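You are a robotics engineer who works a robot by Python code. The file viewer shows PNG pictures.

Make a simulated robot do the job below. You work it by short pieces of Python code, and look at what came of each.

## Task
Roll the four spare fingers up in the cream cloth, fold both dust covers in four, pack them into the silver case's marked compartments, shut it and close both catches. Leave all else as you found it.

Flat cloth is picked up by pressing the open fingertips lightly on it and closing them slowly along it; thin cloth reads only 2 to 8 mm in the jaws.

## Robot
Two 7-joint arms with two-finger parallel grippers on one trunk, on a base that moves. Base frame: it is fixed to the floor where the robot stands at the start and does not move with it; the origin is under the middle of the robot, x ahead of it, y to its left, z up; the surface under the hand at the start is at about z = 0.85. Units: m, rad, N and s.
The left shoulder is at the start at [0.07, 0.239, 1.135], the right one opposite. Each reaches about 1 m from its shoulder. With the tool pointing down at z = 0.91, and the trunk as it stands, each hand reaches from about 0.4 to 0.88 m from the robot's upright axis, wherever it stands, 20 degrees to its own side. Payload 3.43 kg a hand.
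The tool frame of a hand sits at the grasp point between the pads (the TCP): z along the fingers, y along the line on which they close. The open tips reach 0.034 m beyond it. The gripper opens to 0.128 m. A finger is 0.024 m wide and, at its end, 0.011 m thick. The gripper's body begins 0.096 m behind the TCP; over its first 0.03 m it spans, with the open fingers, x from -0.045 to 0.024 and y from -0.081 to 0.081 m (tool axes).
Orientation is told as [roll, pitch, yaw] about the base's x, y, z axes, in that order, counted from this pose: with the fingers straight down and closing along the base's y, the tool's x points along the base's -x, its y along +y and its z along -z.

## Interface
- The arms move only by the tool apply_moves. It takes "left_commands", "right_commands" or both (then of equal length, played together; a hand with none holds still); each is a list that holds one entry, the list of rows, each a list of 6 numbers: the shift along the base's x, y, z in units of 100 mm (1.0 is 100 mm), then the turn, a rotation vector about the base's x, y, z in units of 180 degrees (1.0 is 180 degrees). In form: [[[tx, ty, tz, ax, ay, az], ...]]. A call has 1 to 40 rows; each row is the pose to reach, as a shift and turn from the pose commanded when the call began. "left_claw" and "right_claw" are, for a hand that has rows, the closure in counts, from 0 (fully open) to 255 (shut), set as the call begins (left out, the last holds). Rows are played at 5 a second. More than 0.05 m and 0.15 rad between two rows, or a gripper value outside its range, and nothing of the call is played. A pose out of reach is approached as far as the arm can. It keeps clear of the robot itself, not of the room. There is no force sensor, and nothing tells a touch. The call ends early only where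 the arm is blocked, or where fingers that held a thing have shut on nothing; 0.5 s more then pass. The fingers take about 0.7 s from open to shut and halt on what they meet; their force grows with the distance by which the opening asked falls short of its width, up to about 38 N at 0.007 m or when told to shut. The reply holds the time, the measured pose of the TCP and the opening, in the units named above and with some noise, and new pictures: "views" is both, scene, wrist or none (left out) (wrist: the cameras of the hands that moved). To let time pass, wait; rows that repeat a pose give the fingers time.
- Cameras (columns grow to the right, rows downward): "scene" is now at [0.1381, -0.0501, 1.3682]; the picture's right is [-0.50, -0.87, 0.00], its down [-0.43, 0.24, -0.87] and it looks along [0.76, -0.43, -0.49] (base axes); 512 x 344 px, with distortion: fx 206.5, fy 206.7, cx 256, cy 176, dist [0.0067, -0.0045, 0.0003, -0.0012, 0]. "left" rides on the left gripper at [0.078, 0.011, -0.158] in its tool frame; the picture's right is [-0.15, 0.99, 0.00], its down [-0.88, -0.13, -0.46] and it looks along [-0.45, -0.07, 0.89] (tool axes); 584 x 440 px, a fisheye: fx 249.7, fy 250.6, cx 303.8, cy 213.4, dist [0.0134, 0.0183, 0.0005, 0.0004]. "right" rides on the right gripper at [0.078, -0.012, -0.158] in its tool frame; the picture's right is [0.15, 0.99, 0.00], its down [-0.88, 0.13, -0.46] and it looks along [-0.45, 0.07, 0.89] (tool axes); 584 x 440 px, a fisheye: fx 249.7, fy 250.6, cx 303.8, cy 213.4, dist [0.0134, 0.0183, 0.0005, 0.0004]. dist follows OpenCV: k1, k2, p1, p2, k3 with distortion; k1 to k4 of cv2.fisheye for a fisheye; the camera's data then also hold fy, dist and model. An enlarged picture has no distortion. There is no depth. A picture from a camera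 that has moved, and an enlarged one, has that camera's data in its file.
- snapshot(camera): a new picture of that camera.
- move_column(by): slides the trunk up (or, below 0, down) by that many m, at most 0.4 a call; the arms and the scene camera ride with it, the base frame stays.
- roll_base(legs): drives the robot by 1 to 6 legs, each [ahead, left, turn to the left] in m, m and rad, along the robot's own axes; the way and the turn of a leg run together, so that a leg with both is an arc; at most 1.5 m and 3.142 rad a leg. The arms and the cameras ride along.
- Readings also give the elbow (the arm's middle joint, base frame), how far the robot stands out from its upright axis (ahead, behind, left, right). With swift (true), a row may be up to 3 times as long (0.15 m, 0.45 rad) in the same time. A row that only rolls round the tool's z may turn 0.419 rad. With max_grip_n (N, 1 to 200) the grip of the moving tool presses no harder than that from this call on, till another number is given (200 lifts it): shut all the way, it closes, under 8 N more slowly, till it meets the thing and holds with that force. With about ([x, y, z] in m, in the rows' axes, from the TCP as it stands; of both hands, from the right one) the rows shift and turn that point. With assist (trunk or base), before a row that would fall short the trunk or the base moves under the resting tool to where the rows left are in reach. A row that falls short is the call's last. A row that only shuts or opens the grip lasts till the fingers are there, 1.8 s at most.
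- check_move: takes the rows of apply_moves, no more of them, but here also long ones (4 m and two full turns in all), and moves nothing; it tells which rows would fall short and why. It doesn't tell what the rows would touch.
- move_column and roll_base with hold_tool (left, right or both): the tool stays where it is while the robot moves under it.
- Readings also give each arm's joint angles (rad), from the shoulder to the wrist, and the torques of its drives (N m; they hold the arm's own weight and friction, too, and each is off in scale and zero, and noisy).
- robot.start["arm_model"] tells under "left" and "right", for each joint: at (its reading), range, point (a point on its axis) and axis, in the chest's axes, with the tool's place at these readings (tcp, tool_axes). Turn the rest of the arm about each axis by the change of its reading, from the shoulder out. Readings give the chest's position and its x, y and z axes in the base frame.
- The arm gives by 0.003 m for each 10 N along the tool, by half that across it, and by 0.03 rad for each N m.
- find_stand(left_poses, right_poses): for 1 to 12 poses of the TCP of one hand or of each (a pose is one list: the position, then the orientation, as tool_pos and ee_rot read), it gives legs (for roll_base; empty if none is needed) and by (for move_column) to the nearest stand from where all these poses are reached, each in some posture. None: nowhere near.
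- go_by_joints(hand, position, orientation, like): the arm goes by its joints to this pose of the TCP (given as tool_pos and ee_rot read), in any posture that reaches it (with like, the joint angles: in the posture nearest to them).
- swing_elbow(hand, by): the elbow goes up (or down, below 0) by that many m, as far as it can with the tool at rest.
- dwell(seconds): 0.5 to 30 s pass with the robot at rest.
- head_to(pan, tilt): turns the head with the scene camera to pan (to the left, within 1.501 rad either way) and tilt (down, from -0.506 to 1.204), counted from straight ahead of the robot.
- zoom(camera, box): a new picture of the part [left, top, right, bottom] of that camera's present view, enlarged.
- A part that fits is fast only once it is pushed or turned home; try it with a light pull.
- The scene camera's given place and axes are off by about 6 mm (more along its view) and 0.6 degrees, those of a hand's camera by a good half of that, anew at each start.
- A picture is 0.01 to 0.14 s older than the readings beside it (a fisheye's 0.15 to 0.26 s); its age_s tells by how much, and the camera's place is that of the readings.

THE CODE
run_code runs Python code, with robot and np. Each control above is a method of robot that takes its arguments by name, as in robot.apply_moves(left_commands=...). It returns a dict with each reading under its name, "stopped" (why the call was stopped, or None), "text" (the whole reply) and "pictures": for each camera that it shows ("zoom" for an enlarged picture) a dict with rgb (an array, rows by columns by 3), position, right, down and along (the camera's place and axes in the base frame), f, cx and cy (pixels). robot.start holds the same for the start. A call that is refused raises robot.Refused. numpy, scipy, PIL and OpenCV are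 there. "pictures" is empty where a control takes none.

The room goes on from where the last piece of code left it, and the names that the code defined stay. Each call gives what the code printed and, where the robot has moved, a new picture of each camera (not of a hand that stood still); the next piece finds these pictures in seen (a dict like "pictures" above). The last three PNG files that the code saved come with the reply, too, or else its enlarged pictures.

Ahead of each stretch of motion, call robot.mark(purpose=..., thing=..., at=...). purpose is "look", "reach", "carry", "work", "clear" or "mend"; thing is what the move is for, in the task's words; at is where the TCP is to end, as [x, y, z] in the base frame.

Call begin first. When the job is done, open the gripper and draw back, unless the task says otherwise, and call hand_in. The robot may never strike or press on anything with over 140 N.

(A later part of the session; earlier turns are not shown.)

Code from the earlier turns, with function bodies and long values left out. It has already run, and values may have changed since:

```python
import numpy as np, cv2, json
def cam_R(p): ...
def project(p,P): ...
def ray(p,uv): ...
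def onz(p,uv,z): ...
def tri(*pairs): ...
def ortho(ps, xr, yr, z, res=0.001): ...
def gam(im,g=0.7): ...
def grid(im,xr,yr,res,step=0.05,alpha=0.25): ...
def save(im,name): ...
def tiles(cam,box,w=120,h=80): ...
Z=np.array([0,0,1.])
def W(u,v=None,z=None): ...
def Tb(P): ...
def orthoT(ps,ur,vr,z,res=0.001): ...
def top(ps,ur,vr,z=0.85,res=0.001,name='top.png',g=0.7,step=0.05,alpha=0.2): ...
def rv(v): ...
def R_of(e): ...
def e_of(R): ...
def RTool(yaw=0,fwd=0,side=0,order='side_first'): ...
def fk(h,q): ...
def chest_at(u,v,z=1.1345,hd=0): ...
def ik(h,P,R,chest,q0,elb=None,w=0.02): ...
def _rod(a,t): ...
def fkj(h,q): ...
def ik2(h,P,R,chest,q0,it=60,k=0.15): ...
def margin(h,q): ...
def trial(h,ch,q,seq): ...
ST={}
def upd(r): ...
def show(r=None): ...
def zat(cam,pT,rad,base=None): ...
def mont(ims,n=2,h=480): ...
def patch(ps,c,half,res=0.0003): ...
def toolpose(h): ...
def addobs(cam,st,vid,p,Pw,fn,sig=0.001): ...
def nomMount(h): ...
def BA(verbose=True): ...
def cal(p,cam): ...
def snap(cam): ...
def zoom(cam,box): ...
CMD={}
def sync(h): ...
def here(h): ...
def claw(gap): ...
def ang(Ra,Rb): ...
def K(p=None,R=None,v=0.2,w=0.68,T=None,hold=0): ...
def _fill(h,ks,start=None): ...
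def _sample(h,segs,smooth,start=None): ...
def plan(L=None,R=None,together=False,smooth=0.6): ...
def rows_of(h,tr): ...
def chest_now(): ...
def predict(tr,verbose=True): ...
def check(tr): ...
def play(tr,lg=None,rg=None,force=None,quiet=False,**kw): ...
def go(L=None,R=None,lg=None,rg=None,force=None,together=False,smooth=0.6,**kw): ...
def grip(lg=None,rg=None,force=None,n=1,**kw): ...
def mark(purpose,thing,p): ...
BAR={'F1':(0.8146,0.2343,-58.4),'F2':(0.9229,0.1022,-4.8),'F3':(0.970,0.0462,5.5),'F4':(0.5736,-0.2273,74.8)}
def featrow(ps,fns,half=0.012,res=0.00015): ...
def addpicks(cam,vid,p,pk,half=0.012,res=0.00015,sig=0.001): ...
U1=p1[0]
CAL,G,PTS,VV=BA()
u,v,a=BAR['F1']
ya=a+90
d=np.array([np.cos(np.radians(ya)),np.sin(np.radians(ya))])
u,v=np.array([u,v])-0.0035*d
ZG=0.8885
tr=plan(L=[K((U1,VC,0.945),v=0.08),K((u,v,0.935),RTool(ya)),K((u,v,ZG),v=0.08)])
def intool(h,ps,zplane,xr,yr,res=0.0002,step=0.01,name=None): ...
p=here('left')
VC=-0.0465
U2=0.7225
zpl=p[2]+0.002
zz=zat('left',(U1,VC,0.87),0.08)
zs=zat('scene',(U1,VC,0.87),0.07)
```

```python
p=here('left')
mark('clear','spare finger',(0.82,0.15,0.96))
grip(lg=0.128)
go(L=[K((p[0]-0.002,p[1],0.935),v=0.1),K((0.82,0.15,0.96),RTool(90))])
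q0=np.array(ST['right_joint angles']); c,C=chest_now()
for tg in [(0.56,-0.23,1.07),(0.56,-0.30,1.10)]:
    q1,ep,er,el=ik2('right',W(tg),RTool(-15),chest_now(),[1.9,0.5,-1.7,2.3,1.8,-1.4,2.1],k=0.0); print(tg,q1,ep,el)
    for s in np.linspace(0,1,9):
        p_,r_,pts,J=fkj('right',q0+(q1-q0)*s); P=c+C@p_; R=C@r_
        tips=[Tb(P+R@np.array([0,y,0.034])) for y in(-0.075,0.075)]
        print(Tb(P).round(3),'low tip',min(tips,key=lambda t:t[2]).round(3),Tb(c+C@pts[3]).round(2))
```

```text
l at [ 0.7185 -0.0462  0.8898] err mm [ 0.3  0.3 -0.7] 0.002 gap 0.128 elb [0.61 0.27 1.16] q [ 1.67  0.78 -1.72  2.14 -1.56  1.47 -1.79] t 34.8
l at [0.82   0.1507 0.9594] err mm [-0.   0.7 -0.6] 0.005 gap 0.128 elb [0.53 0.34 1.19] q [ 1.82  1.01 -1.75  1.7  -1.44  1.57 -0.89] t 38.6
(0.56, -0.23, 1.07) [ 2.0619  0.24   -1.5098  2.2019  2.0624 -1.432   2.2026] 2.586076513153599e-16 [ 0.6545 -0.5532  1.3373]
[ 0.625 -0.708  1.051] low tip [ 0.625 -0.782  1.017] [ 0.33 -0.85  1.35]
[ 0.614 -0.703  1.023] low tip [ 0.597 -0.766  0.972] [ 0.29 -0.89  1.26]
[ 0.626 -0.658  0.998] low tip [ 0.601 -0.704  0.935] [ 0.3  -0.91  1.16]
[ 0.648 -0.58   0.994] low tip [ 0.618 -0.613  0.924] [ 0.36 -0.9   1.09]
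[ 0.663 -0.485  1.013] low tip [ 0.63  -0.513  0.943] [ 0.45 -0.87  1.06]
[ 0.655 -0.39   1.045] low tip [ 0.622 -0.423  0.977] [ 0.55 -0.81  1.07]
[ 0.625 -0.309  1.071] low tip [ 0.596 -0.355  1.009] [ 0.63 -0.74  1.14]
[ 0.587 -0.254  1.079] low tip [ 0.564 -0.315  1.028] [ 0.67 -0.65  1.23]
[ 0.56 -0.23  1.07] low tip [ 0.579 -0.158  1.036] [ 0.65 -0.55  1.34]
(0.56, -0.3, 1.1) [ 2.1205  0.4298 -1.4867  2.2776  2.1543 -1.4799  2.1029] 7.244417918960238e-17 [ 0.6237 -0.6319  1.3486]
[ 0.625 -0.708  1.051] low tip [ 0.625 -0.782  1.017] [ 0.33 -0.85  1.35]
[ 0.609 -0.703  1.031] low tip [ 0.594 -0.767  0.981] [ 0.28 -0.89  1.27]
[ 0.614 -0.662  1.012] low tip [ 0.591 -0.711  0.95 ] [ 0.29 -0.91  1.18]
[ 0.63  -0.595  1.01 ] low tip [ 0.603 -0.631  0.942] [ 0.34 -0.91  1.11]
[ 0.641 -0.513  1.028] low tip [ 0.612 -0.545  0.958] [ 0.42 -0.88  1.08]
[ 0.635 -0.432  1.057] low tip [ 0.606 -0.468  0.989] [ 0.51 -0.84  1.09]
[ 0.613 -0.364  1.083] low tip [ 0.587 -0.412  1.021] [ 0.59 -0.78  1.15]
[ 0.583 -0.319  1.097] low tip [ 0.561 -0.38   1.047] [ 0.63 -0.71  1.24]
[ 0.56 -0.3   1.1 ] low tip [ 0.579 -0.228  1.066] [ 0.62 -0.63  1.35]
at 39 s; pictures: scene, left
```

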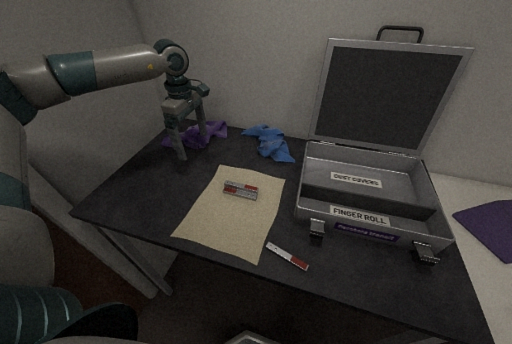

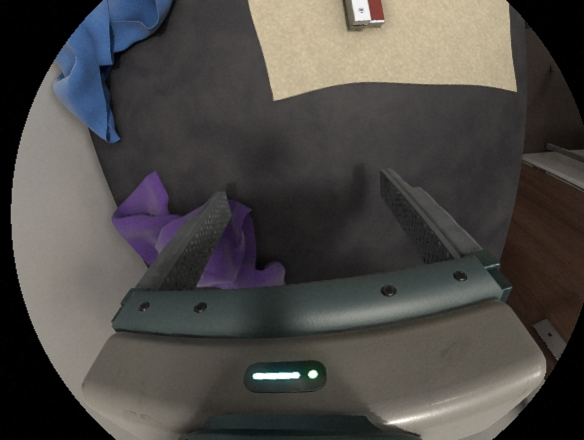

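```python
tg=(0.56,-0.30,1.10); Rr=RTool(-15)
mark('reach','spare finger',tg)
r=upd(robot.go_by_joints(hand='right',position=W(tg).tolist(),orientation=e_of(Rr).tolist(),like=[2.05,0.48,-1.53,2.28,2.08,-1.48,2.1])); show()
CMD['right']=(W(tg),Rr)
print(Tb(toolpose('right')[0]-W(tg)),ang(toolpose('right')[1],Rr))
u,v,a=BAR['F4']; u-=0.0007; v-=0.0003; ya=a-90; d=np.array([np.cos(np.radians(ya)),np.sin(np.radians(ya))]); u,v=np.array([u,v])-0.004*d
tr=plan(R=[K((u,v,0.95),RTool(ya)),K((u,v,0.8895),v=0.08)]); predict(tr); print(check(tr))
```

```text
Traceback (most recent call last):
  File "code23", line 4, in <module>
    r=upd(robot.go_by_joints(hand='right',position=W(tg).tolist(),orientation=e_of(Rr).tolist(),like=[2.05,0.48,-1.53,2.28,2.08,-1.48,2.1])); show()
          ~~~~~~~~~~~~~~~~~~^^^^^^^^^^^^^^^^^^^^^^^^^^^^^^^^^^^^^^^^^^^^^^^^^^^^^^^^^^^^^^^^^^^^^^^^^^^^^^^^^^^^^^^^^^^^^^^^^^^^^^^^^^^^^^^
Refused: it found no way there; nothing moved
at 39 s; pictures: scene
```

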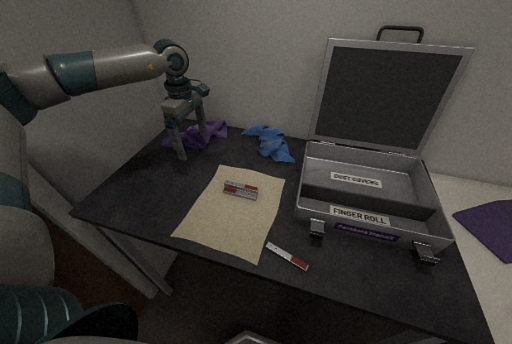

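```python
def pose6(p,R): return [float(x) for x in np.concatenate([W(p),e_of(R)])]
for tg in [(0.56,-0.30,1.10),(0.60,-0.30,1.08),(0.6,-0.25,1.05),(0.6,-0.4,1.1),(0.572,-0.227,0.889),(0.572,-0.227,0.95)]:
    r=robot.find_stand(right_poses=[pose6(tg,RTool(-15))]); print(tg,r['text'])
q0=np.array(ST['right_joint angles']); c,C=chest_now()
def jpath(tg,R,like,h='right'):
    q0=np.array(ST[h+'_joint angles']); q1,ep,er,el=ik2(h,W(tg),R,chest_now(),like,k=0.0); out=[]
    for s in np.linspace(0,1,21):
        p_,r_,pts,J=fkj(h,q0+(q1-q0)*s); P=c+C@p_; Rr=C@r_
        t=min([Tb(P+Rr@np.array([0,y,0.034])) for y in(-0.075,0.075)],key=lambda t:t[2]); out.append(np.concatenate([Tb(P),t]))
    out=np.array(out); print(tg,q1.round(2),'err %.3f'%ep,'min tcp z %.3f'%out[:,2].min(),'lowest tip',out[out[:,5].argmin(),3:].round(3),'umax %.3f'%out[:,0].max()); return q1
for tg in [(0.60,-0.30,1.10),(0.6,-0.4,1.12),(0.58,-0.45,1.12),(0.6,-0.3,1.15)]:
    for like in ([2.05,0.48,-1.53,2.28,2.08,-1.48,2.1],[1.7,0.7,-1.3,2.2,1.9,-1.5,2.0],[2.3,0.5,-1.9,2.2,2.1,-1.2,2.0]):
        jpath(tg,RTool(-15),like)
```

```text
(0.56, -0.3, 1.1) legs: []
by: 0.0
(0.6, -0.3, 1.08) legs: []
by: 0.0
(0.6, -0.25, 1.05) legs: []
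by: 0.0
(0.6, -0.4, 1.1) legs: []
by: 0.0
(0.572, -0.227, 0.889) legs: []
by: 0.0
(0.572, -0.227, 0.95) legs: []
by: 0.0
(0.6, -0.3, 1.1) [ 2.08  0.44 -1.5   2.18  2.11 -1.53  2.01] err 0.000 min tcp z 1.001 lowest tip [ 0.604 -0.664  0.934] umax 0.657
(0.6, -0.3, 1.1) [ 1.91  0.42 -1.31  2.18  2.06 -1.7   2.1 ] err 0.000 min tcp z 0.996 lowest tip [ 0.601 -0.643  0.931] umax 0.652
(0.6, -0.3, 1.1) [ 2.33  0.42 -1.8   2.18  2.22 -1.29  1.85] err 0.000 min tcp z 1.006 lowest tip [ 0.619 -0.641  0.936] umax 0.662
(0.6, -0.4, 1.12) [ 2.1   0.7  -1.47  2.25  2.16 -1.64  1.85] err 0.000 min tcp z 1.015 lowest tip [ 0.587 -0.668  0.95 ] umax 0.629
(0.6, -0.4, 1.12) [ 1.93  0.68 -1.26  2.25  2.14 -1.78  1.95] err 0.000 min tcp z 1.014 lowest tip [ 0.579 -0.676  0.951] umax 0.625
(0.6, -0.4, 1.12) [ 2.39  0.68 -1.83  2.25  2.23 -1.42  1.69] err 0.000 min tcp z 1.014 lowest tip [ 0.596 -0.676  0.946] umax 0.636
(0.58, -0.45, 1.12) [ 2.11  0.84 -1.45  2.33  2.2  -1.68  1.8 ] err 0.000 min tcp z 1.023 lowest tip [ 0.571 -0.682  0.96 ] umax 0.625
(0.58, -0.45, 1.12) [ 1.93  0.82 -1.23  2.33  2.18 -1.81  1.89] err 0.000 min tcp z 1.023 lowest tip [ 0.564 -0.687  0.963] umax 0.625
(0.58, -0.45, 1.12) [ 2.43  0.83 -1.85  2.33  2.24 -1.48  1.65] err 0.000 min tcp z 1.019 lowest tip [ 0.585 -0.664  0.953] umax 0.625
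(0.6, -0.3, 1.15) [ 2.14  0.44 -1.46  2.1   2.2  -1.6   1.96] err 0.000 min tcp z 1.017 lowest tip [ 0.609 -0.668  0.949] umax 0.663
(0.6, -0.3, 1.15) [ 1.98  0.41 -1.27  2.1   2.15 -1.75  2.06] err 0.000 min tcp z 1.013 lowest tip [ 0.601 -0.677  0.948] umax 0.660
(0.6, -0.3, 1.15) [ 2.39  0.43 -1.75  2.1   2.31 -1.39  1.78] err 0.000 min tcp z 1.019 lowest tip [ 0.613 -0.682  0.95 ] umax 0.666
at 39 s; pictures: scene
```

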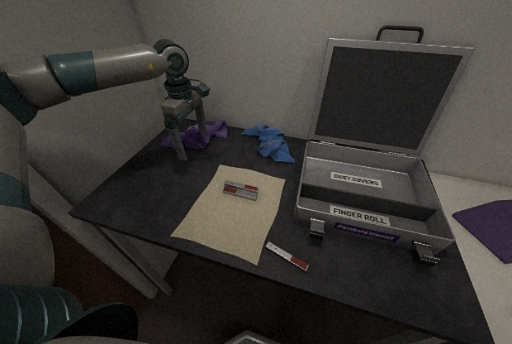

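```python
done=False
for tg,like in [((0.6,-0.4,1.12),[2.1,0.7,-1.47,2.25,2.16,-1.64,1.85]),((0.58,-0.45,1.12),[1.93,0.82,-1.23,2.33,2.18,-1.81,1.89]),((0.6,-0.3,1.15),[2.14,0.44,-1.46,2.1,2.2,-1.6,1.96]),((0.6,-0.5,1.15),[2.1,0.95,-1.4,2.25,2.2,-1.75,1.7])]:
    Rr=RTool(-15); mark('reach','spare finger',tg)
    try:
        r=upd(robot.go_by_joints(hand='right',position=W(tg).tolist(),orientation=e_of(Rr).tolist(),like=like)); done=True; break
    except robot.Refused as e: print(tg,e)
if done:
    show(); CMD['right']=(W(tg),Rr)
    print(Tb(toolpose('right')[0]-W(tg)),ang(toolpose('right')[1],Rr))
    u,v,a=BAR['F4']; u-=0.0007; v-=0.0003; ya=a-90; d=np.array([np.cos(np.radians(ya)),np.sin(np.radians(ya))]); u,v=np.array([u,v])-0.004*d
    tr=plan(R=[K((u,v,0.95),RTool(ya)),K((u,v,0.8895),v=0.08)]); predict(tr); print(check(tr))
```

```text
(0.6, -0.4, 1.12) it found no way there; nothing moved
l tcp [0.8202 0.1512 0.9593] gap 0.128 q [ 1.82  1.01 -1.76  1.7  -1.44  1.57 -0.89] elb [0.534 0.339 1.191]
r tcp [ 0.5801 -0.4498  1.1196] gap 0.128 q [ 1.95  0.81 -1.24  2.34  2.2  -1.8   1.9 ] elb [ 0.572 -0.775  1.263]
t 45.5 stopped None
[ 0.0001  0.0002 -0.0004] 0.003606081938330582
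right rows 14 model err 0.000 margin 0.12 elbow v max -0.53 zmin 1.19 q [ 1.71  0.18 -1.73  2.29  1.59 -1.38  2.36]
every row is in reach
at 46 s; pictures: scene, right
```

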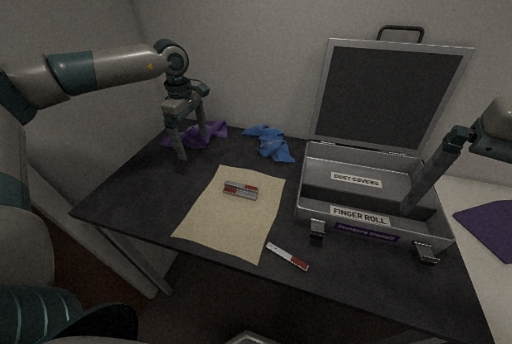

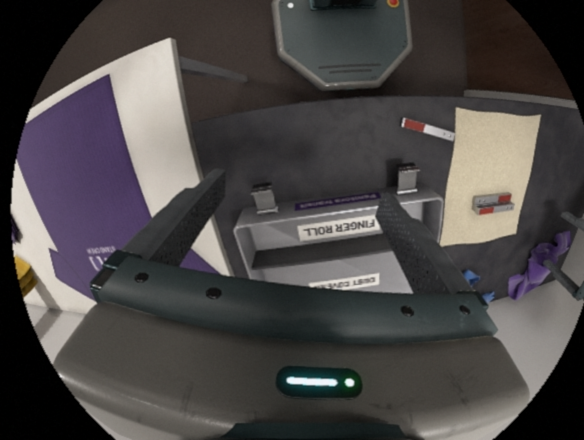

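```python
R2=snap('right'); FN5=['h4','cNR','cNL','cFL','cFR','fL','fR']; TR2=[zat('right',PTS[f],0.03,R2) for f in FN5]
fa=np.hstack([featrow([t],[f]) for t,f in zip(TR2,FN5)])
CAT_R2=[zat('right',(0.65,-0.283,0.9),0.04,R2),zat('right',(0.66,-0.525,0.9),0.04,R2)]
mark('reach','spare finger',(u,v,0.8895))
play(tr)
R3=snap('right'); FN6=['h4','cNR','cNL']; TR3=[zat('right',PTS[f],0.03,R3) for f in FN6]
fb=np.hstack([featrow([t],[f]) for t,f in zip(TR3,FN6)])
save(np.vstack([fa,np.pad(fb,((0,0),(0,fa.shape[1]-fb.shape[1]),(0,0)))]),'feat.png')
zz=zat('right',(u,v,0.86),0.075); im=intool('right',[zz],0.8632,(-0.03,0.03),(-0.08,0.08))
zs=zat('scene',(U1,VC,0.87),0.07); im2=top([zs],(0.70,0.76),(VC-0.08,VC+0.08),z=0.8642,res=0.0002,name=None,step=0.01)
save(np.vstack([im[:299,:799],im2[:299,:799]]),'g.png')
```

```text
r at [ 0.5688 -0.2262  0.8891] err mm [-0.3  0.3 -0.4] 0.004 gap 0.128 elb [ 0.71 -0.53  1.16] q [ 1.62  0.18 -1.64  2.3   1.56 -1.49  2.38] t 48.7
at 49 s; pictures: scene, right, feat.png, g.png
```

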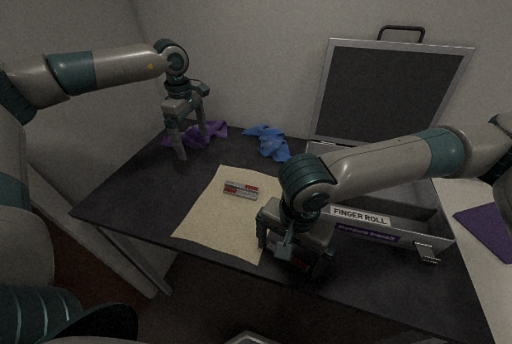

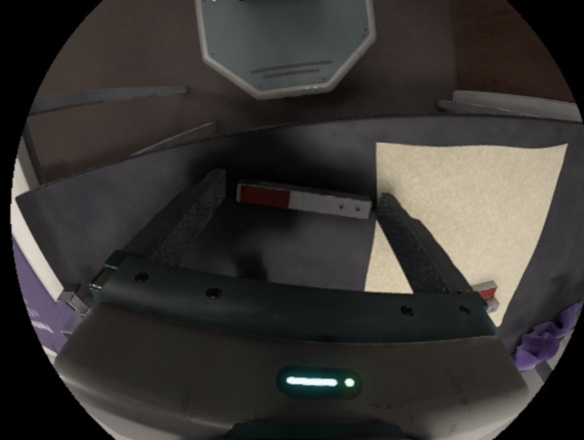

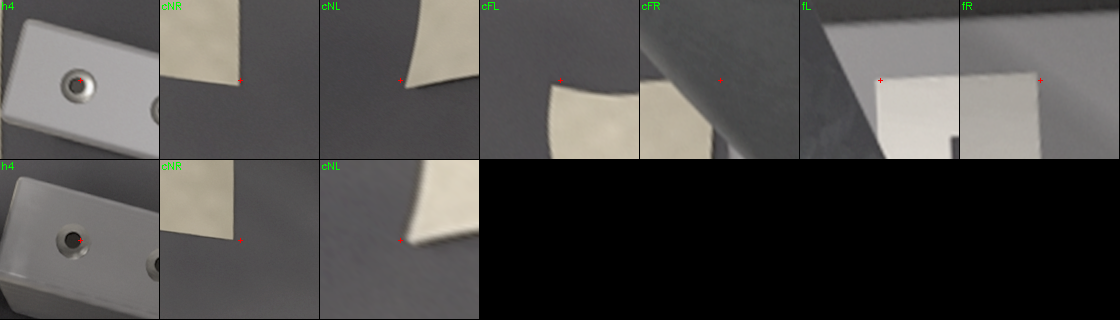

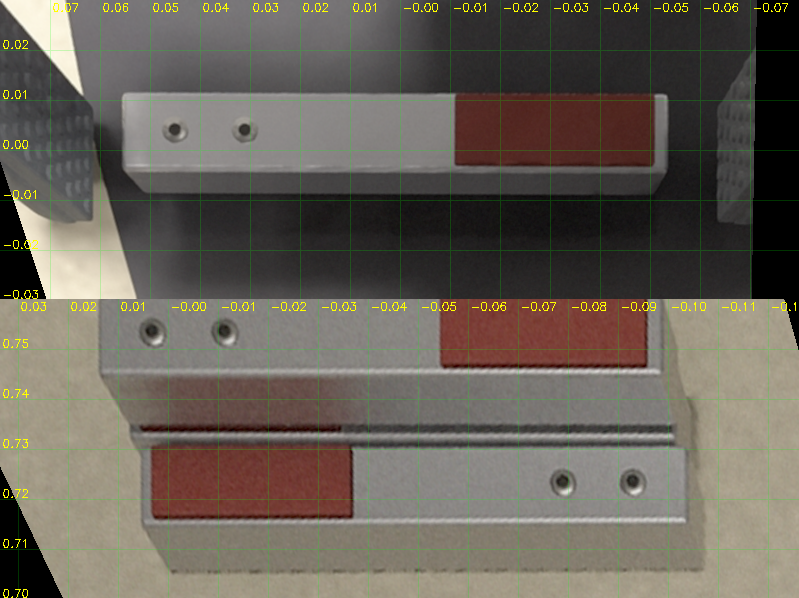

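```python
addpicks('right','R2',R2,dict(h4=(78,86),cNR=(240,86),cNL=(405,88),cFL=(552,85),fL=(876,81),fR=(1037,73)))
addpicks('right','R3',R3,dict(h4=(73,240),cNR=(233,240),cNL=(407,244)))
CAL,G,PTS,VV=BA(verbose=False); print(G,CAL)
p=here('right'); zpl=p[2]+0.0152; ut=0.7226-0.0037
mark('carry','spare finger',(ut,-0.048,zpl))
grip(rg=0,force=15)
go(R=[K((p[0],p[1],0.935),v=0.12),K((ut-0.008,-0.048,0.94),RTool(0)),K((ut,-0.048,0.915),v=0.08),K((ut,-0.048,zpl),v=0.04)])
zz=zat('right',(U1,VC,0.87),0.08); zs=zat('scene',(U1,VC,0.87),0.07); zl=zat('left',(U1,VC,0.87),0.05); save(gam(mont([zz['rgb'],zl['rgb'],zs['rgb']],3,480)),'g.png')
```

```text
[ 0.85    0.0006  0.0017 -0.0003  0.0011 -0.0001] {'scene': array([ 0.0006, -0.0014, -0.0104, -0.0006, -0.004 , -0.0081]), 'left': array([ 0.0017, -0.0012,  0.0016, -0.0017, -0.003 , -0.0019]), 'right': array([ 0.0005, -0.0012,  0.0035,  0.0042, -0.0023, -0.0001])}
r at [ 0.5685 -0.2259  0.8895] err mm [-0.6  0.7  0. ] 0.006 gap 0.1099 elb [ 0.71 -0.53  1.16] q [ 1.62  0.18 -1.64  2.3   1.57 -1.49  2.37] t 50.2
r at [ 0.7185 -0.0474  0.905 ] err mm [-0.4  0.6  0.3] 0.003 gap 0.1099 elb [ 0.7  -0.39  1.16] q [ 1.64 -0.16 -1.61  1.48  1.64 -1.52  1.63] t 53.3
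at 53 s; pictures: scene, right, g.png
```

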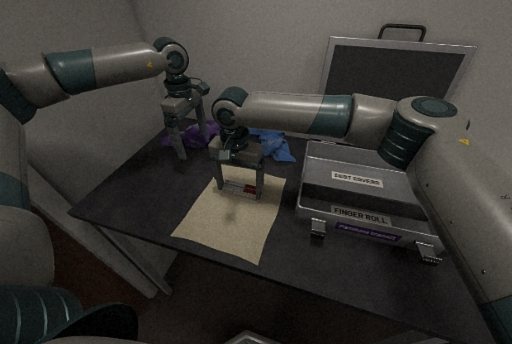

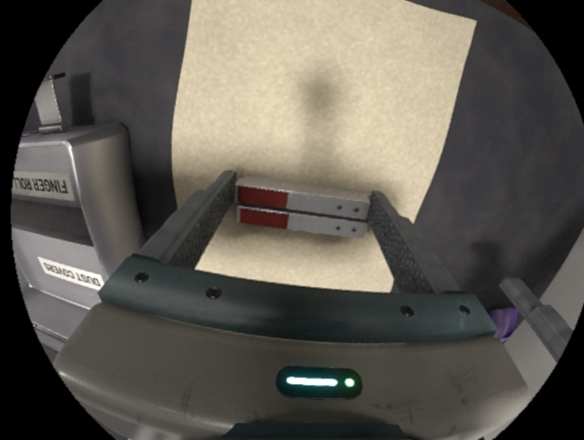

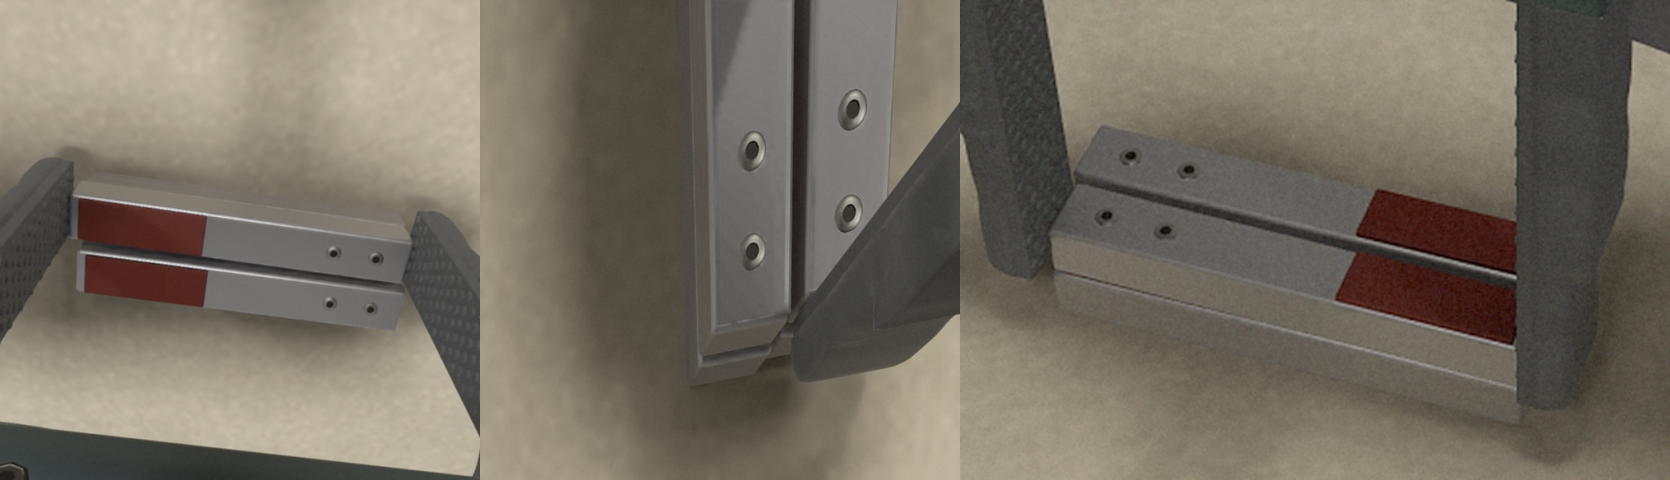

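```python
p=here('right')
mark('clear','spare finger',(p[0],p[1],0.94))
grip(rg=0.128)
UG=0.8165; VL=0.048; VR=-0.143
trA=plan(R=[K((p[0],p[1],0.935),v=0.1)],smooth=0.4)
play(trA)
tr=plan(L=[K(None,T=0.9),K((UG,VL,0.915),RTool(90),v=0.1),K((UG,VL,0.889),v=0.05)],R=[K((0.77,-0.125,0.94),RTool(35)),K((UG,VR,0.915),RTool(90),v=0.1),K((UG,VR,0.889),v=0.05)],together=True)
predict(tr); print(check(tr))
```

```text
r at [ 0.7189 -0.0474  0.9038] err mm [-0.   0.6 -0.9] 0.004 gap 0.128 elb [ 0.7  -0.39  1.16] q [ 1.63 -0.16 -1.61  1.47  1.64 -1.52  1.62] t 54.5
r at [ 0.719  -0.0478  0.9346] err mm [ 0.1  0.2 -0.4] 0.004 gap 0.128 elb [ 0.7  -0.39  1.17] q [ 1.67 -0.15 -1.58  1.47  1.67 -1.56  1.62] t 55.8
left rows 18 model err 0.000 margin 0.42 elbow v max 0.34 zmin 1.16 q [ 1.7   0.84 -1.77  1.79 -1.51  1.46 -0.64]
right rows 18 model err 0.000 margin 0.26 elbow v max -0.39 zmin 1.15 q [ 1.61  0.04 -1.64  1.4   1.62 -1.5  -0.22]
every row is in reach
at 56 s; pictures: scene, right
```

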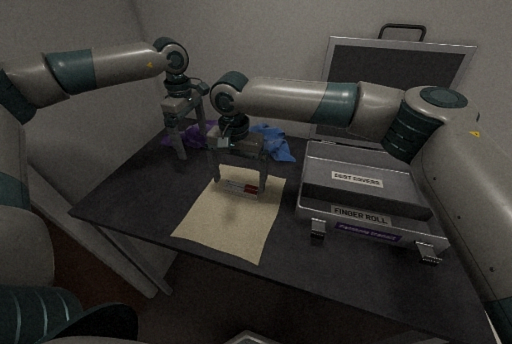

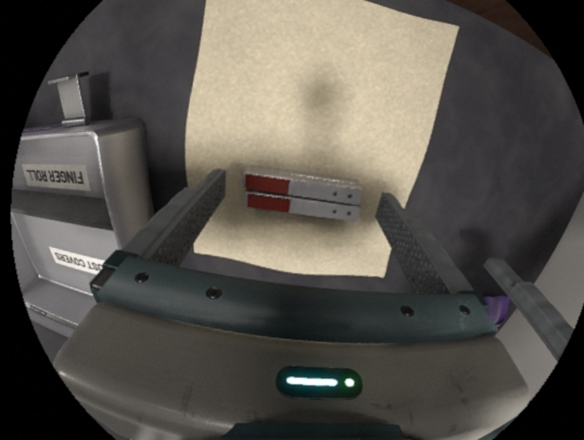

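```python
ZP=0.883
tr=plan(L=[K((0.82,0.12,0.95),T=0.9),K((UG,VL,0.915),RTool(90),v=0.1),K((UG,VL,0.89),v=0.06),K((UG,VL,ZP),v=0.02)],R=[K((0.77,-0.125,0.94),RTool(40)),K((UG,VR,0.915),RTool(90),v=0.1),K((UG,VR,0.89),v=0.06),K((UG,VR,ZP),v=0.02)],together=True)
mark('reach','cream cloth',(UG,VR,ZP))
tq0=(ST['left_joint torques'],ST['right_joint torques'])
play(tr,lg=0.03,rg=0.03)
print(tq0); print(ST['left_joint torques'],ST['right_joint torques'])
def tipview(h,rad=0.035,dz=0.025):
    P,R=toolpose(h); return zat(h,Tb(P+R[:,2]*dz),rad)
save(gam(mont([tipview('left')['rgb'],tipview('right')['rgb']],2,584)),'g.png')
```

```text
l at [0.8155 0.0489 0.8845] err mm [-1.   0.9  1.5] 0.003 gap 0.0294 elb [0.59 0.3  1.17] q [ 1.7   0.86 -1.79  1.8  -1.52  1.44 -0.64] t 60.9
r at [ 0.8153 -0.1428  0.8859] err mm [-1.2  0.2  2.9] 0.006 gap 0.0297 elb [ 0.71 -0.47  1.13] q [ 1.56  0.03 -1.59  1.4   1.57 -1.55 -0.21] t 60.9
([22.62, -3.94, 10.87, 1.23, 0.25, -0.02, -0.43], [24.18, 0.94, 10.33, -1.95, 0.01, -0.11, -0.07])
[23.19, -0.01, 9.23, 1.39, -0.21, -0.13, -0.36] [23.76, -0.13, 7.09, -1.92, -0.73, -0.12, -0.09]
at 61 s; pictures: scene, right, left, g.png
```

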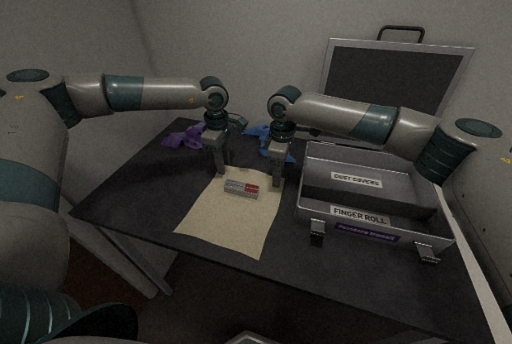

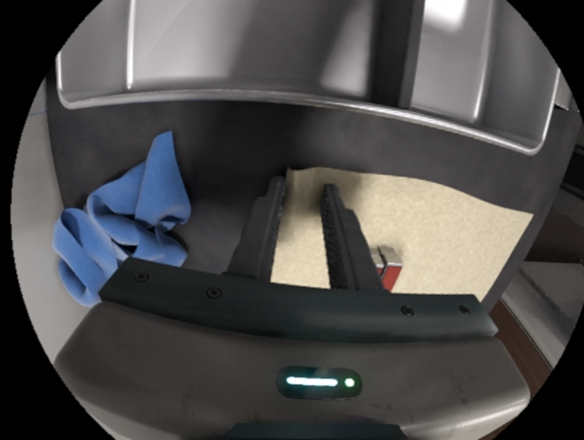

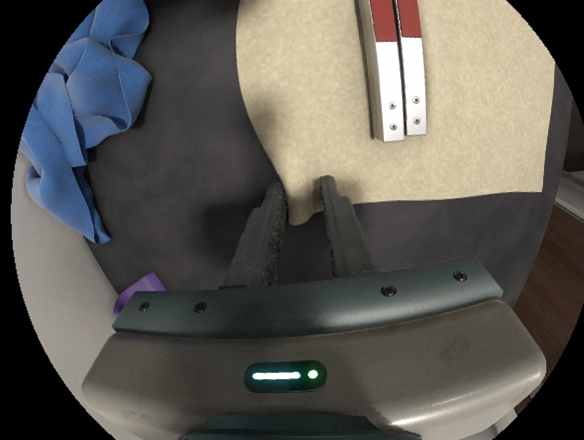

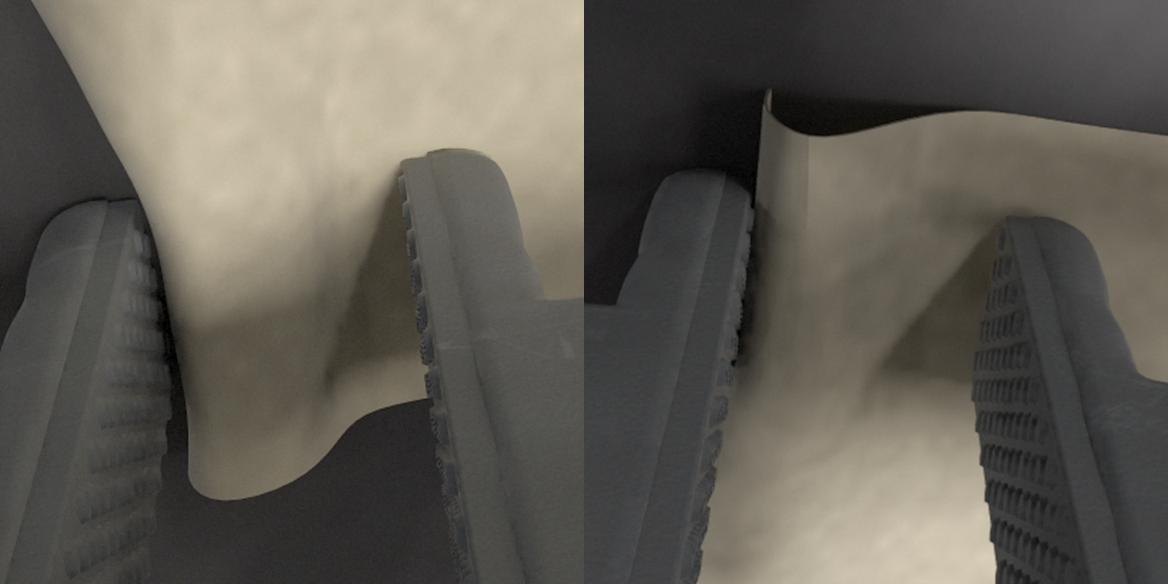

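```python
TSx=tiles('scene',[160,150,300,275],w=80,h=54)
a=top(TSx,(0.5,0.9),(-0.25,0.15),z=0.851,res=0.0006,name=None)
b=top([zat('scene',(U1,VC,0.87),0.07)],(0.65,0.85),(-0.15,0.05),z=0.878,res=0.0003,name=None,step=0.02)
save(mont([a,b],2,666),'t.png')
save(gam(mont([zat('scene',(0.82,0.04,0.86),0.05)['rgb'],zat('scene',(0.82,-0.13,0.86),0.05)['rgb'],zat('left',(0.8,-0.1,0.86),0.09)['rgb'],zat('left',(0.75,0.02,0.86),0.07)['rgb']],2,500)),'g.png')
```

```text
at 61 s; pictures: t.png, g.png
```

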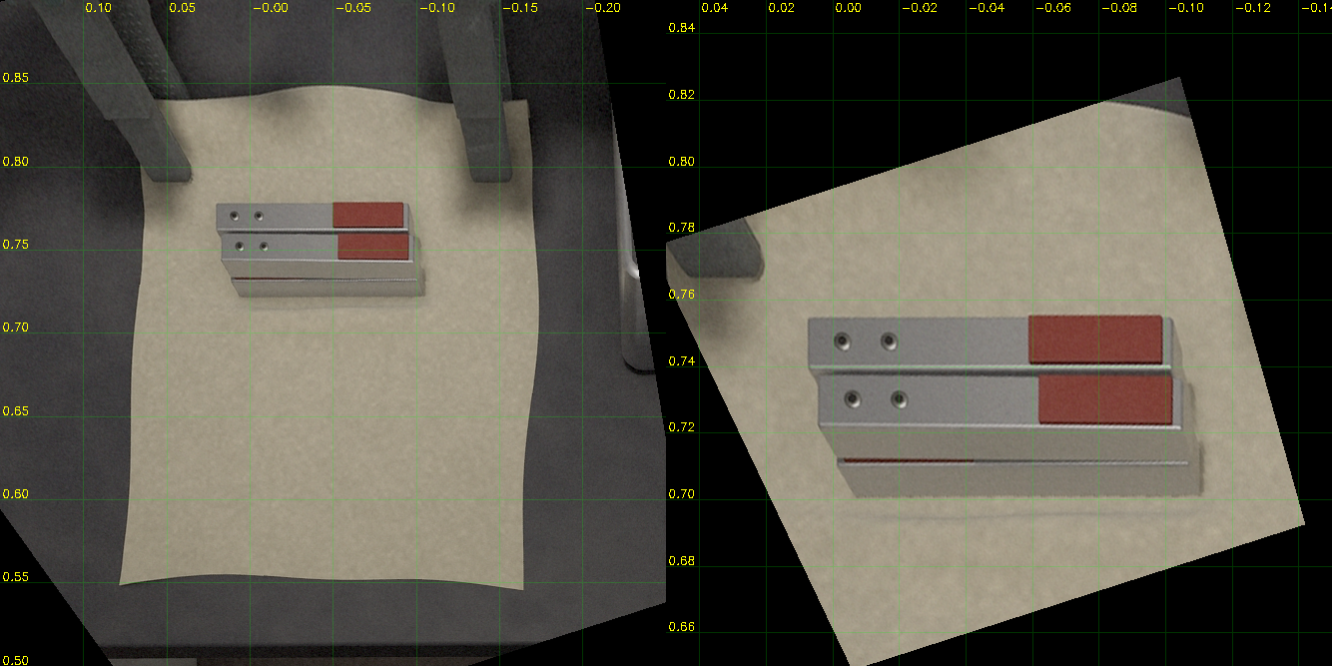

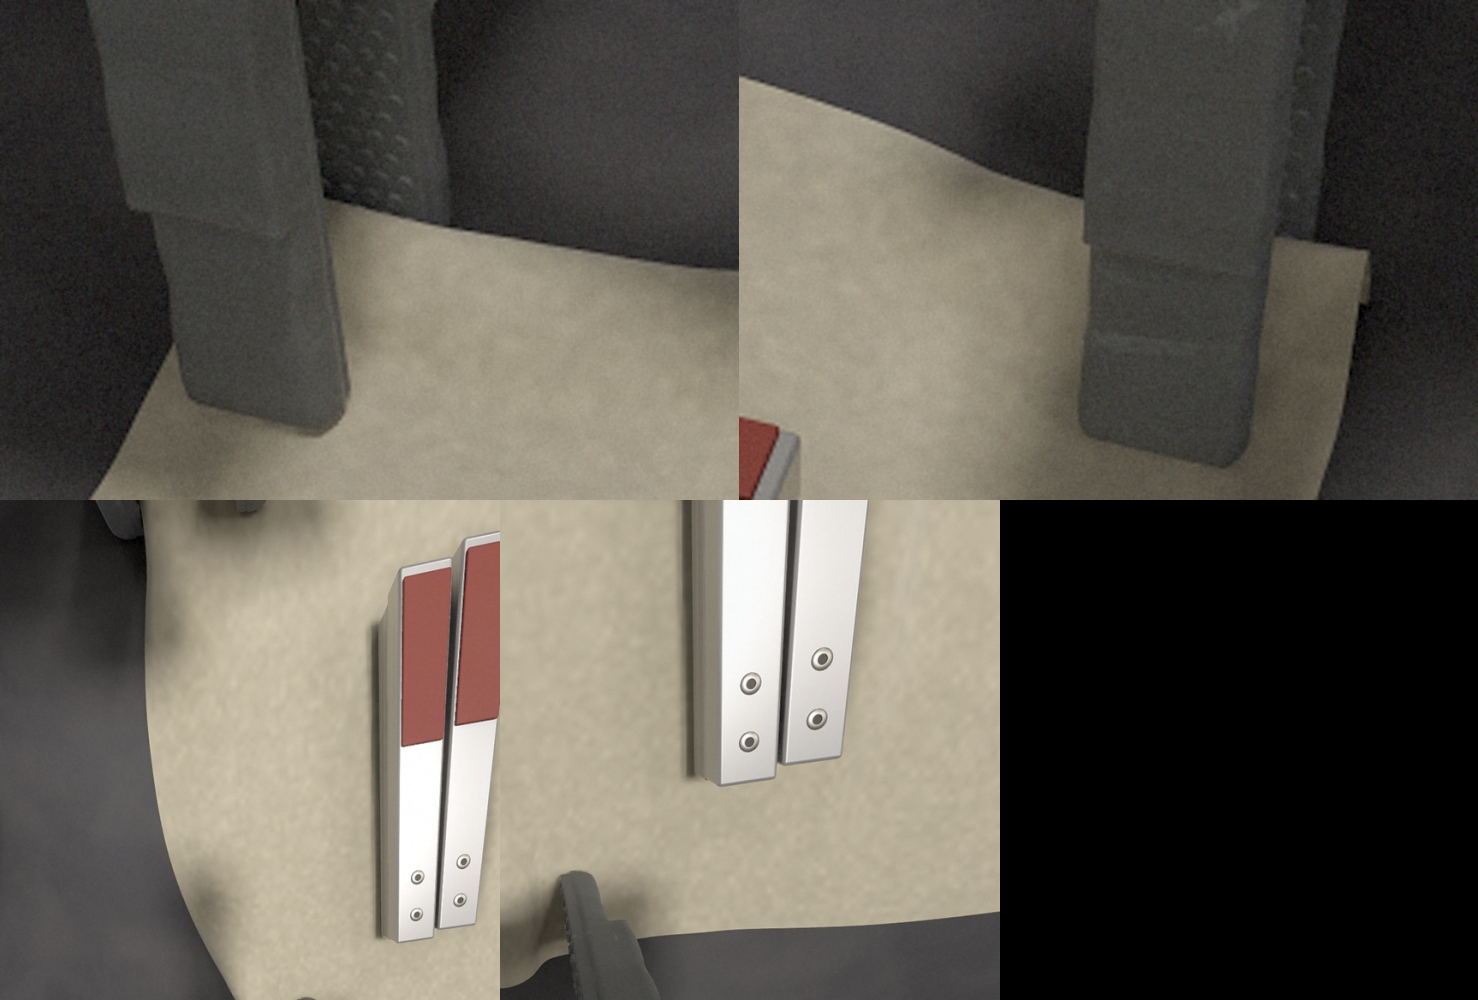

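```python
mark('work','cream cloth',(UG-0.013,VR,0.885))
tr=plan(L=[K((UG-0.013,VL,0.8845),T=0.6,hold=0.4)],R=[K((UG-0.013,VR,0.8855),T=0.6,hold=0.4)],smooth=0.4)
play(tr,lg=0,rg=0,force=7)
save(gam(mont([tipview('left')['rgb'],tipview('right')['rgb'],zat('scene',(0.8,0.04,0.86),0.05)['rgb'],zat('scene',(0.8,-0.13,0.86),0.05)['rgb']],2,500)),'g.png')
```

```text
l at [0.8038 0.0488 0.8846] err mm [0.3 0.8 0.1] 0.003 gap 0.0046 elb [0.58 0.3  1.17] q [ 1.7   0.88 -1.79  1.85 -1.53  1.44 -0.61] t 64.6
r at [ 0.8041 -0.1429  0.8861] err mm [0.6 0.1 0.6] 0.006 gap 0.002 elb [ 0.71 -0.47  1.13] q [ 1.56  0.04 -1.58  1.45  1.56 -1.55 -0.16] t 64.6
at 65 s; pictures: scene, right, left, g.png
```

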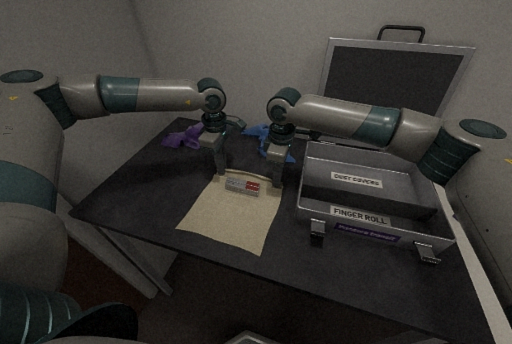

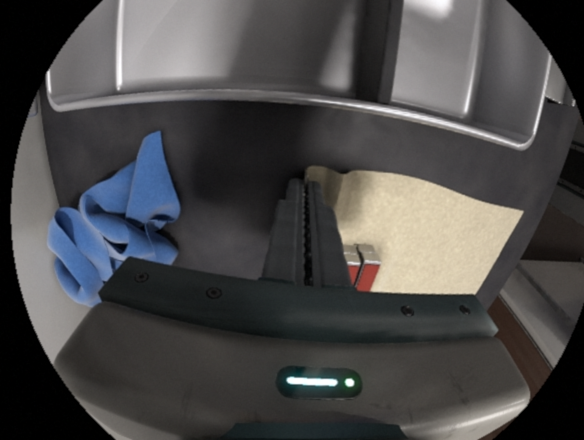

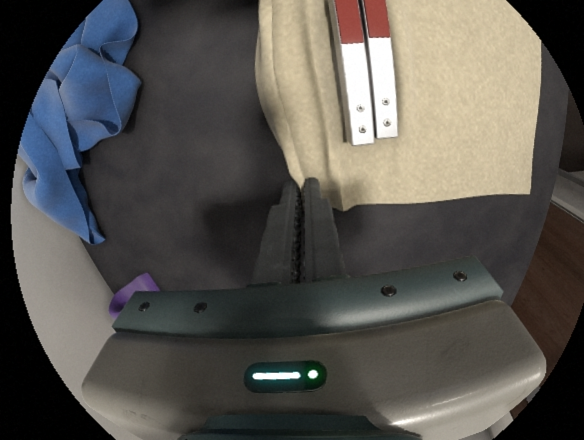

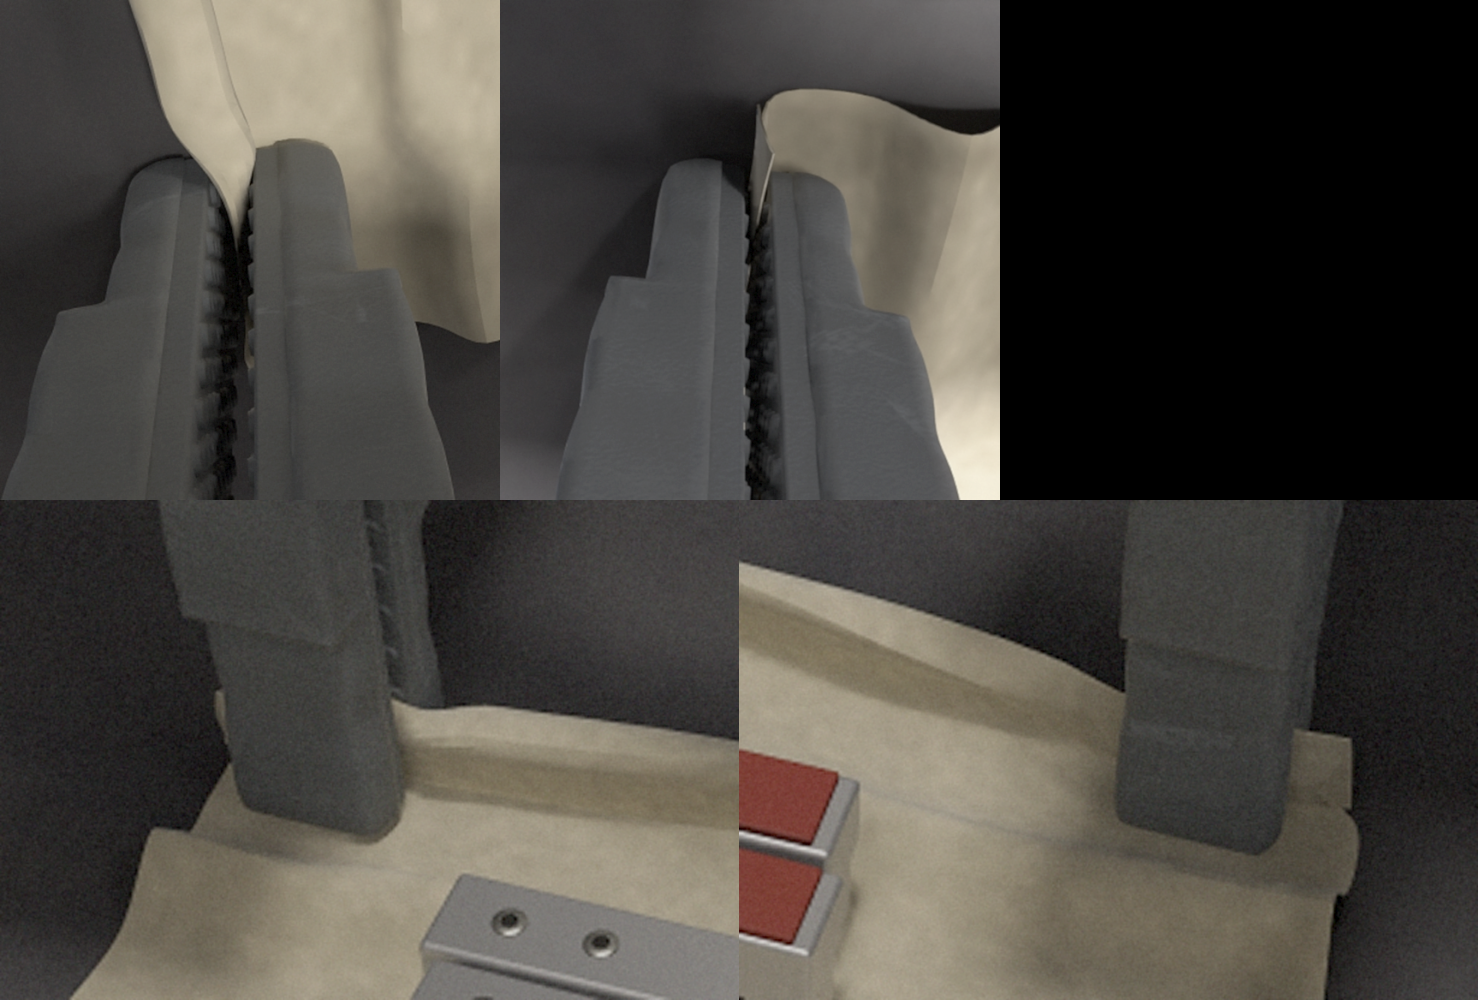

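```python
def KT(tip,R,d=0.034,**k): return K(np.array(tip)-Tb(R[:,2])*d,R,**k)
def tip(h,d=0.034): return Tb(CMD[h][0]+CMD[h][1][:,2]*d)
b=top([zat('scene',(0.75,VC,0.87),0.07)],(0.68,0.82),(-0.13,0.03),z=0.878,res=0.0003,name=None,step=0.02)
c=top([zat('left',(0.75,VC,0.87),0.07)],(0.68,0.82),(-0.13,0.03),z=0.878,res=0.0003,name=None,step=0.02)
a=top(tiles('scene',[160,150,300,275],w=80,h=54),(0.5,0.9),(-0.25,0.15),z=0.851,res=0.0006,name=None)
save(mont([a,b,c],3,500),'t.png')
```

```text
at 65 s; pictures: t.png
```

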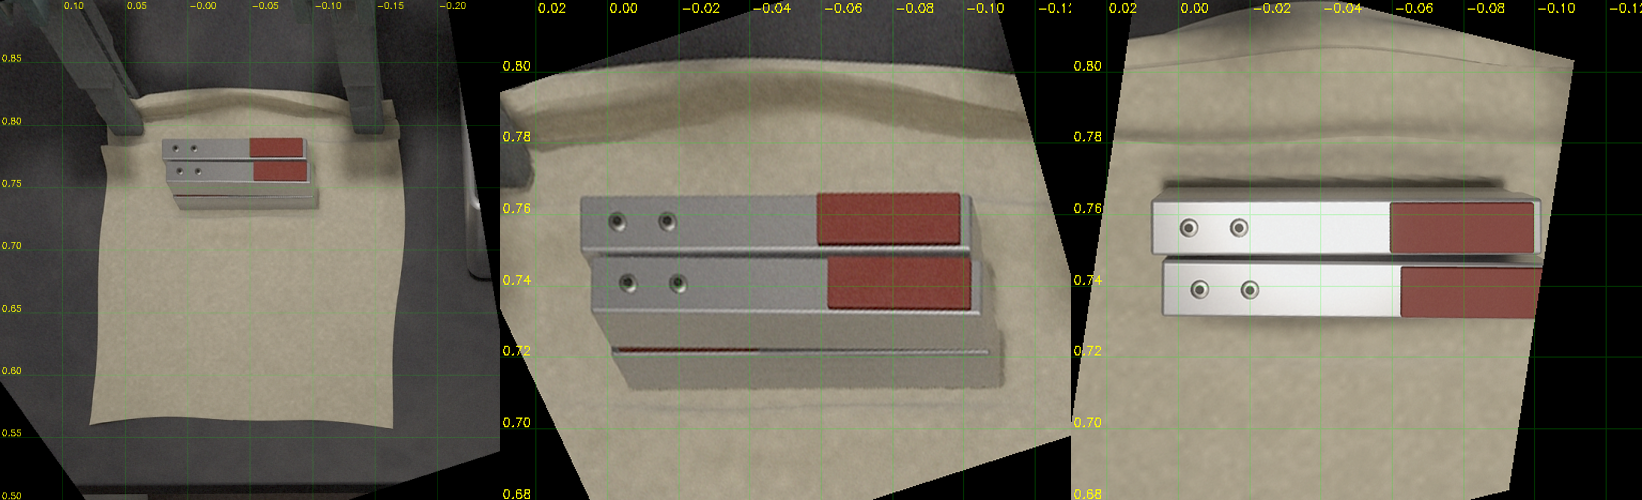

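```python
def arc(v): return [KT((0.797,v,0.885),RTool(90,-3),v=0.06),KT((0.768,v,0.905),RTool(90,-14),v=0.06),KT((0.738,v,0.897),RTool(90,-25),v=0.05),KT((0.724,v,0.884),RTool(90,-30),v=0.04)]
tr=plan(L=arc(VL+0.001),R=arc(VR-0.001),together=True); predict(tr); print(check(tr))
mark('work','cream cloth',Tb(tr['right'][-1][0]))
play(tr,lg=0,rg=0,force=20)
save(gam(mont([zat('left',(0.74,-0.01,0.87),0.08)['rgb'],tipview('right',0.05)['rgb'],zat('scene',(0.74,-0.047,0.87),0.13)['rgb']],3,500)),'g.png')
```

```text
left rows 16 model err 0.014 margin 0.03 elbow v max 0.37 zmin 1.15 q [ 1.66  1.14 -1.74  2.48 -2.14  1.41 -0.12]
right rows 16 model err 0.000 margin 0.40 elbow v max -0.45 zmin 1.13 q [ 1.76 -0.   -1.78  2.06  1.17 -1.55  0.54]
every row is in reach
l at [0.7088 0.0507 0.9124] err mm [ 1.8  1.7 -1. ] 0.009 gap 0.0036 elb [0.49 0.37 1.16] q [ 1.71  1.14 -1.79  2.52 -2.13  1.39 -0.13] t 68.3
r at [ 0.7072 -0.1442  0.9132] err mm [ 0.2 -0.2 -0.2] 0.003 gap 0.002 elb [ 0.71 -0.46  1.18] q [ 1.69  0.01 -1.72  2.07  1.14 -1.63  0.51] t 68.3
at 71 s; pictures: scene, right, left, g.png
```

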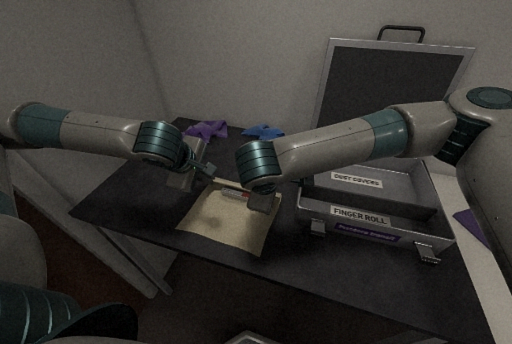

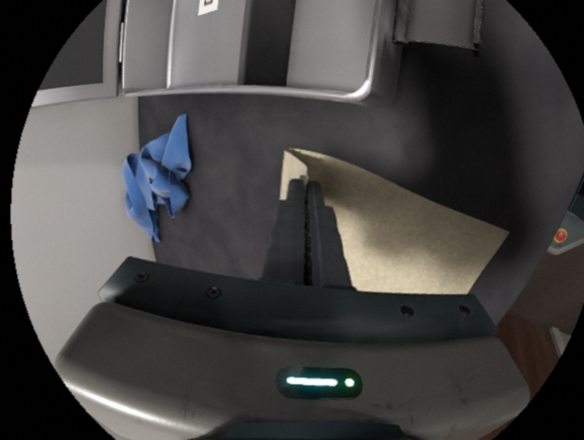

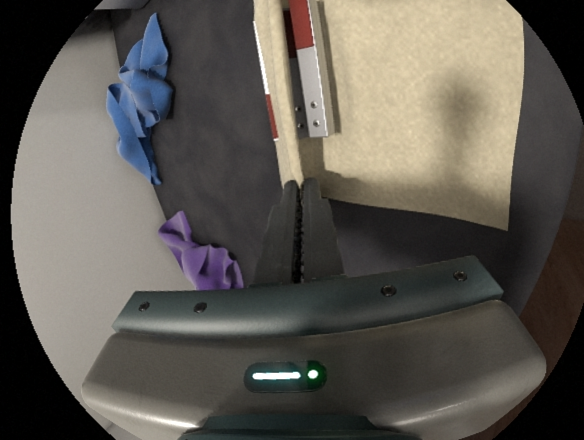

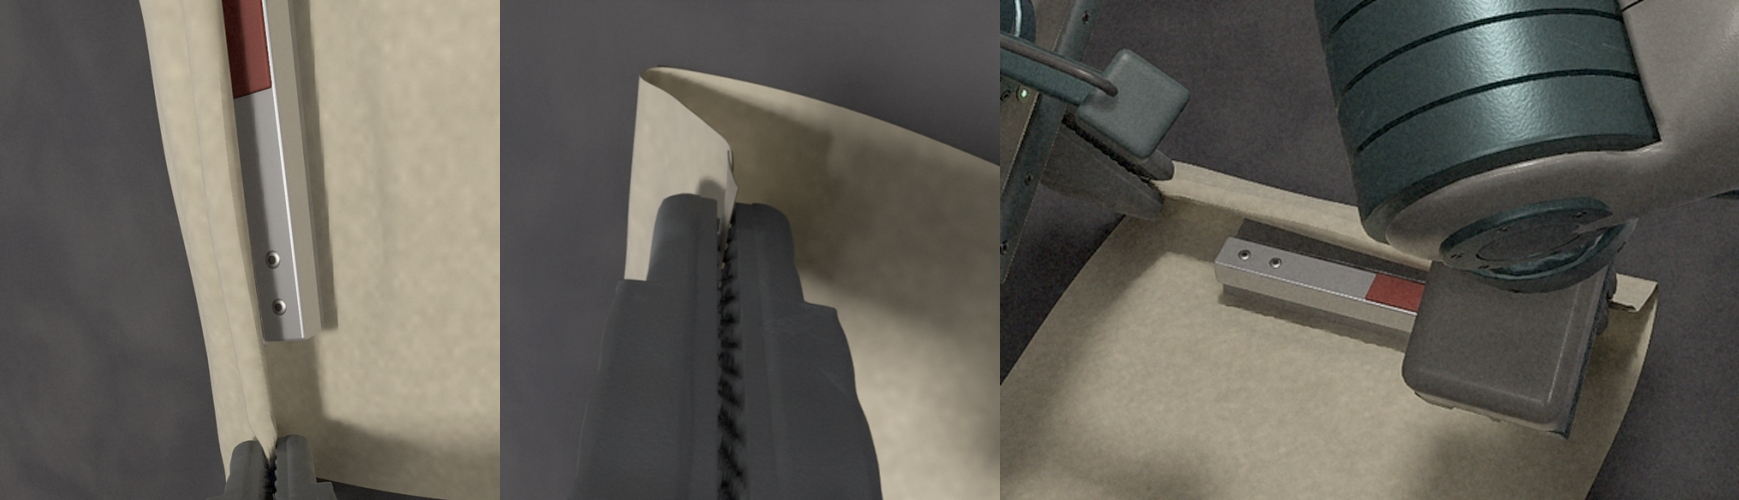

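```python
a=zat('left',(0.735,-0.02,0.87),0.07); b=zat('left',(0.735,-0.07,0.87),0.04); c=zat('scene',(0.73,-0.02,0.87),0.06); d=zat('right',(0.74,-0.15,0.87),0.04)
save(gam(mont([a['rgb'],b['rgb'],c['rgb'],d['rgb']],2,584)),'g.png')
save(mont([top([a],(0.66,0.80),(-0.13,0.07),z=0.878,res=0.0003,name=None,step=0.02),top([zat('scene',(0.73,-0.04,0.87),0.1)],(0.66,0.80),(-0.13,0.07),z=0.878,res=0.0003,name=None,step=0.02)],2,466),'t.png')
```

```text
at 71 s; pictures: g.png, t.png
```

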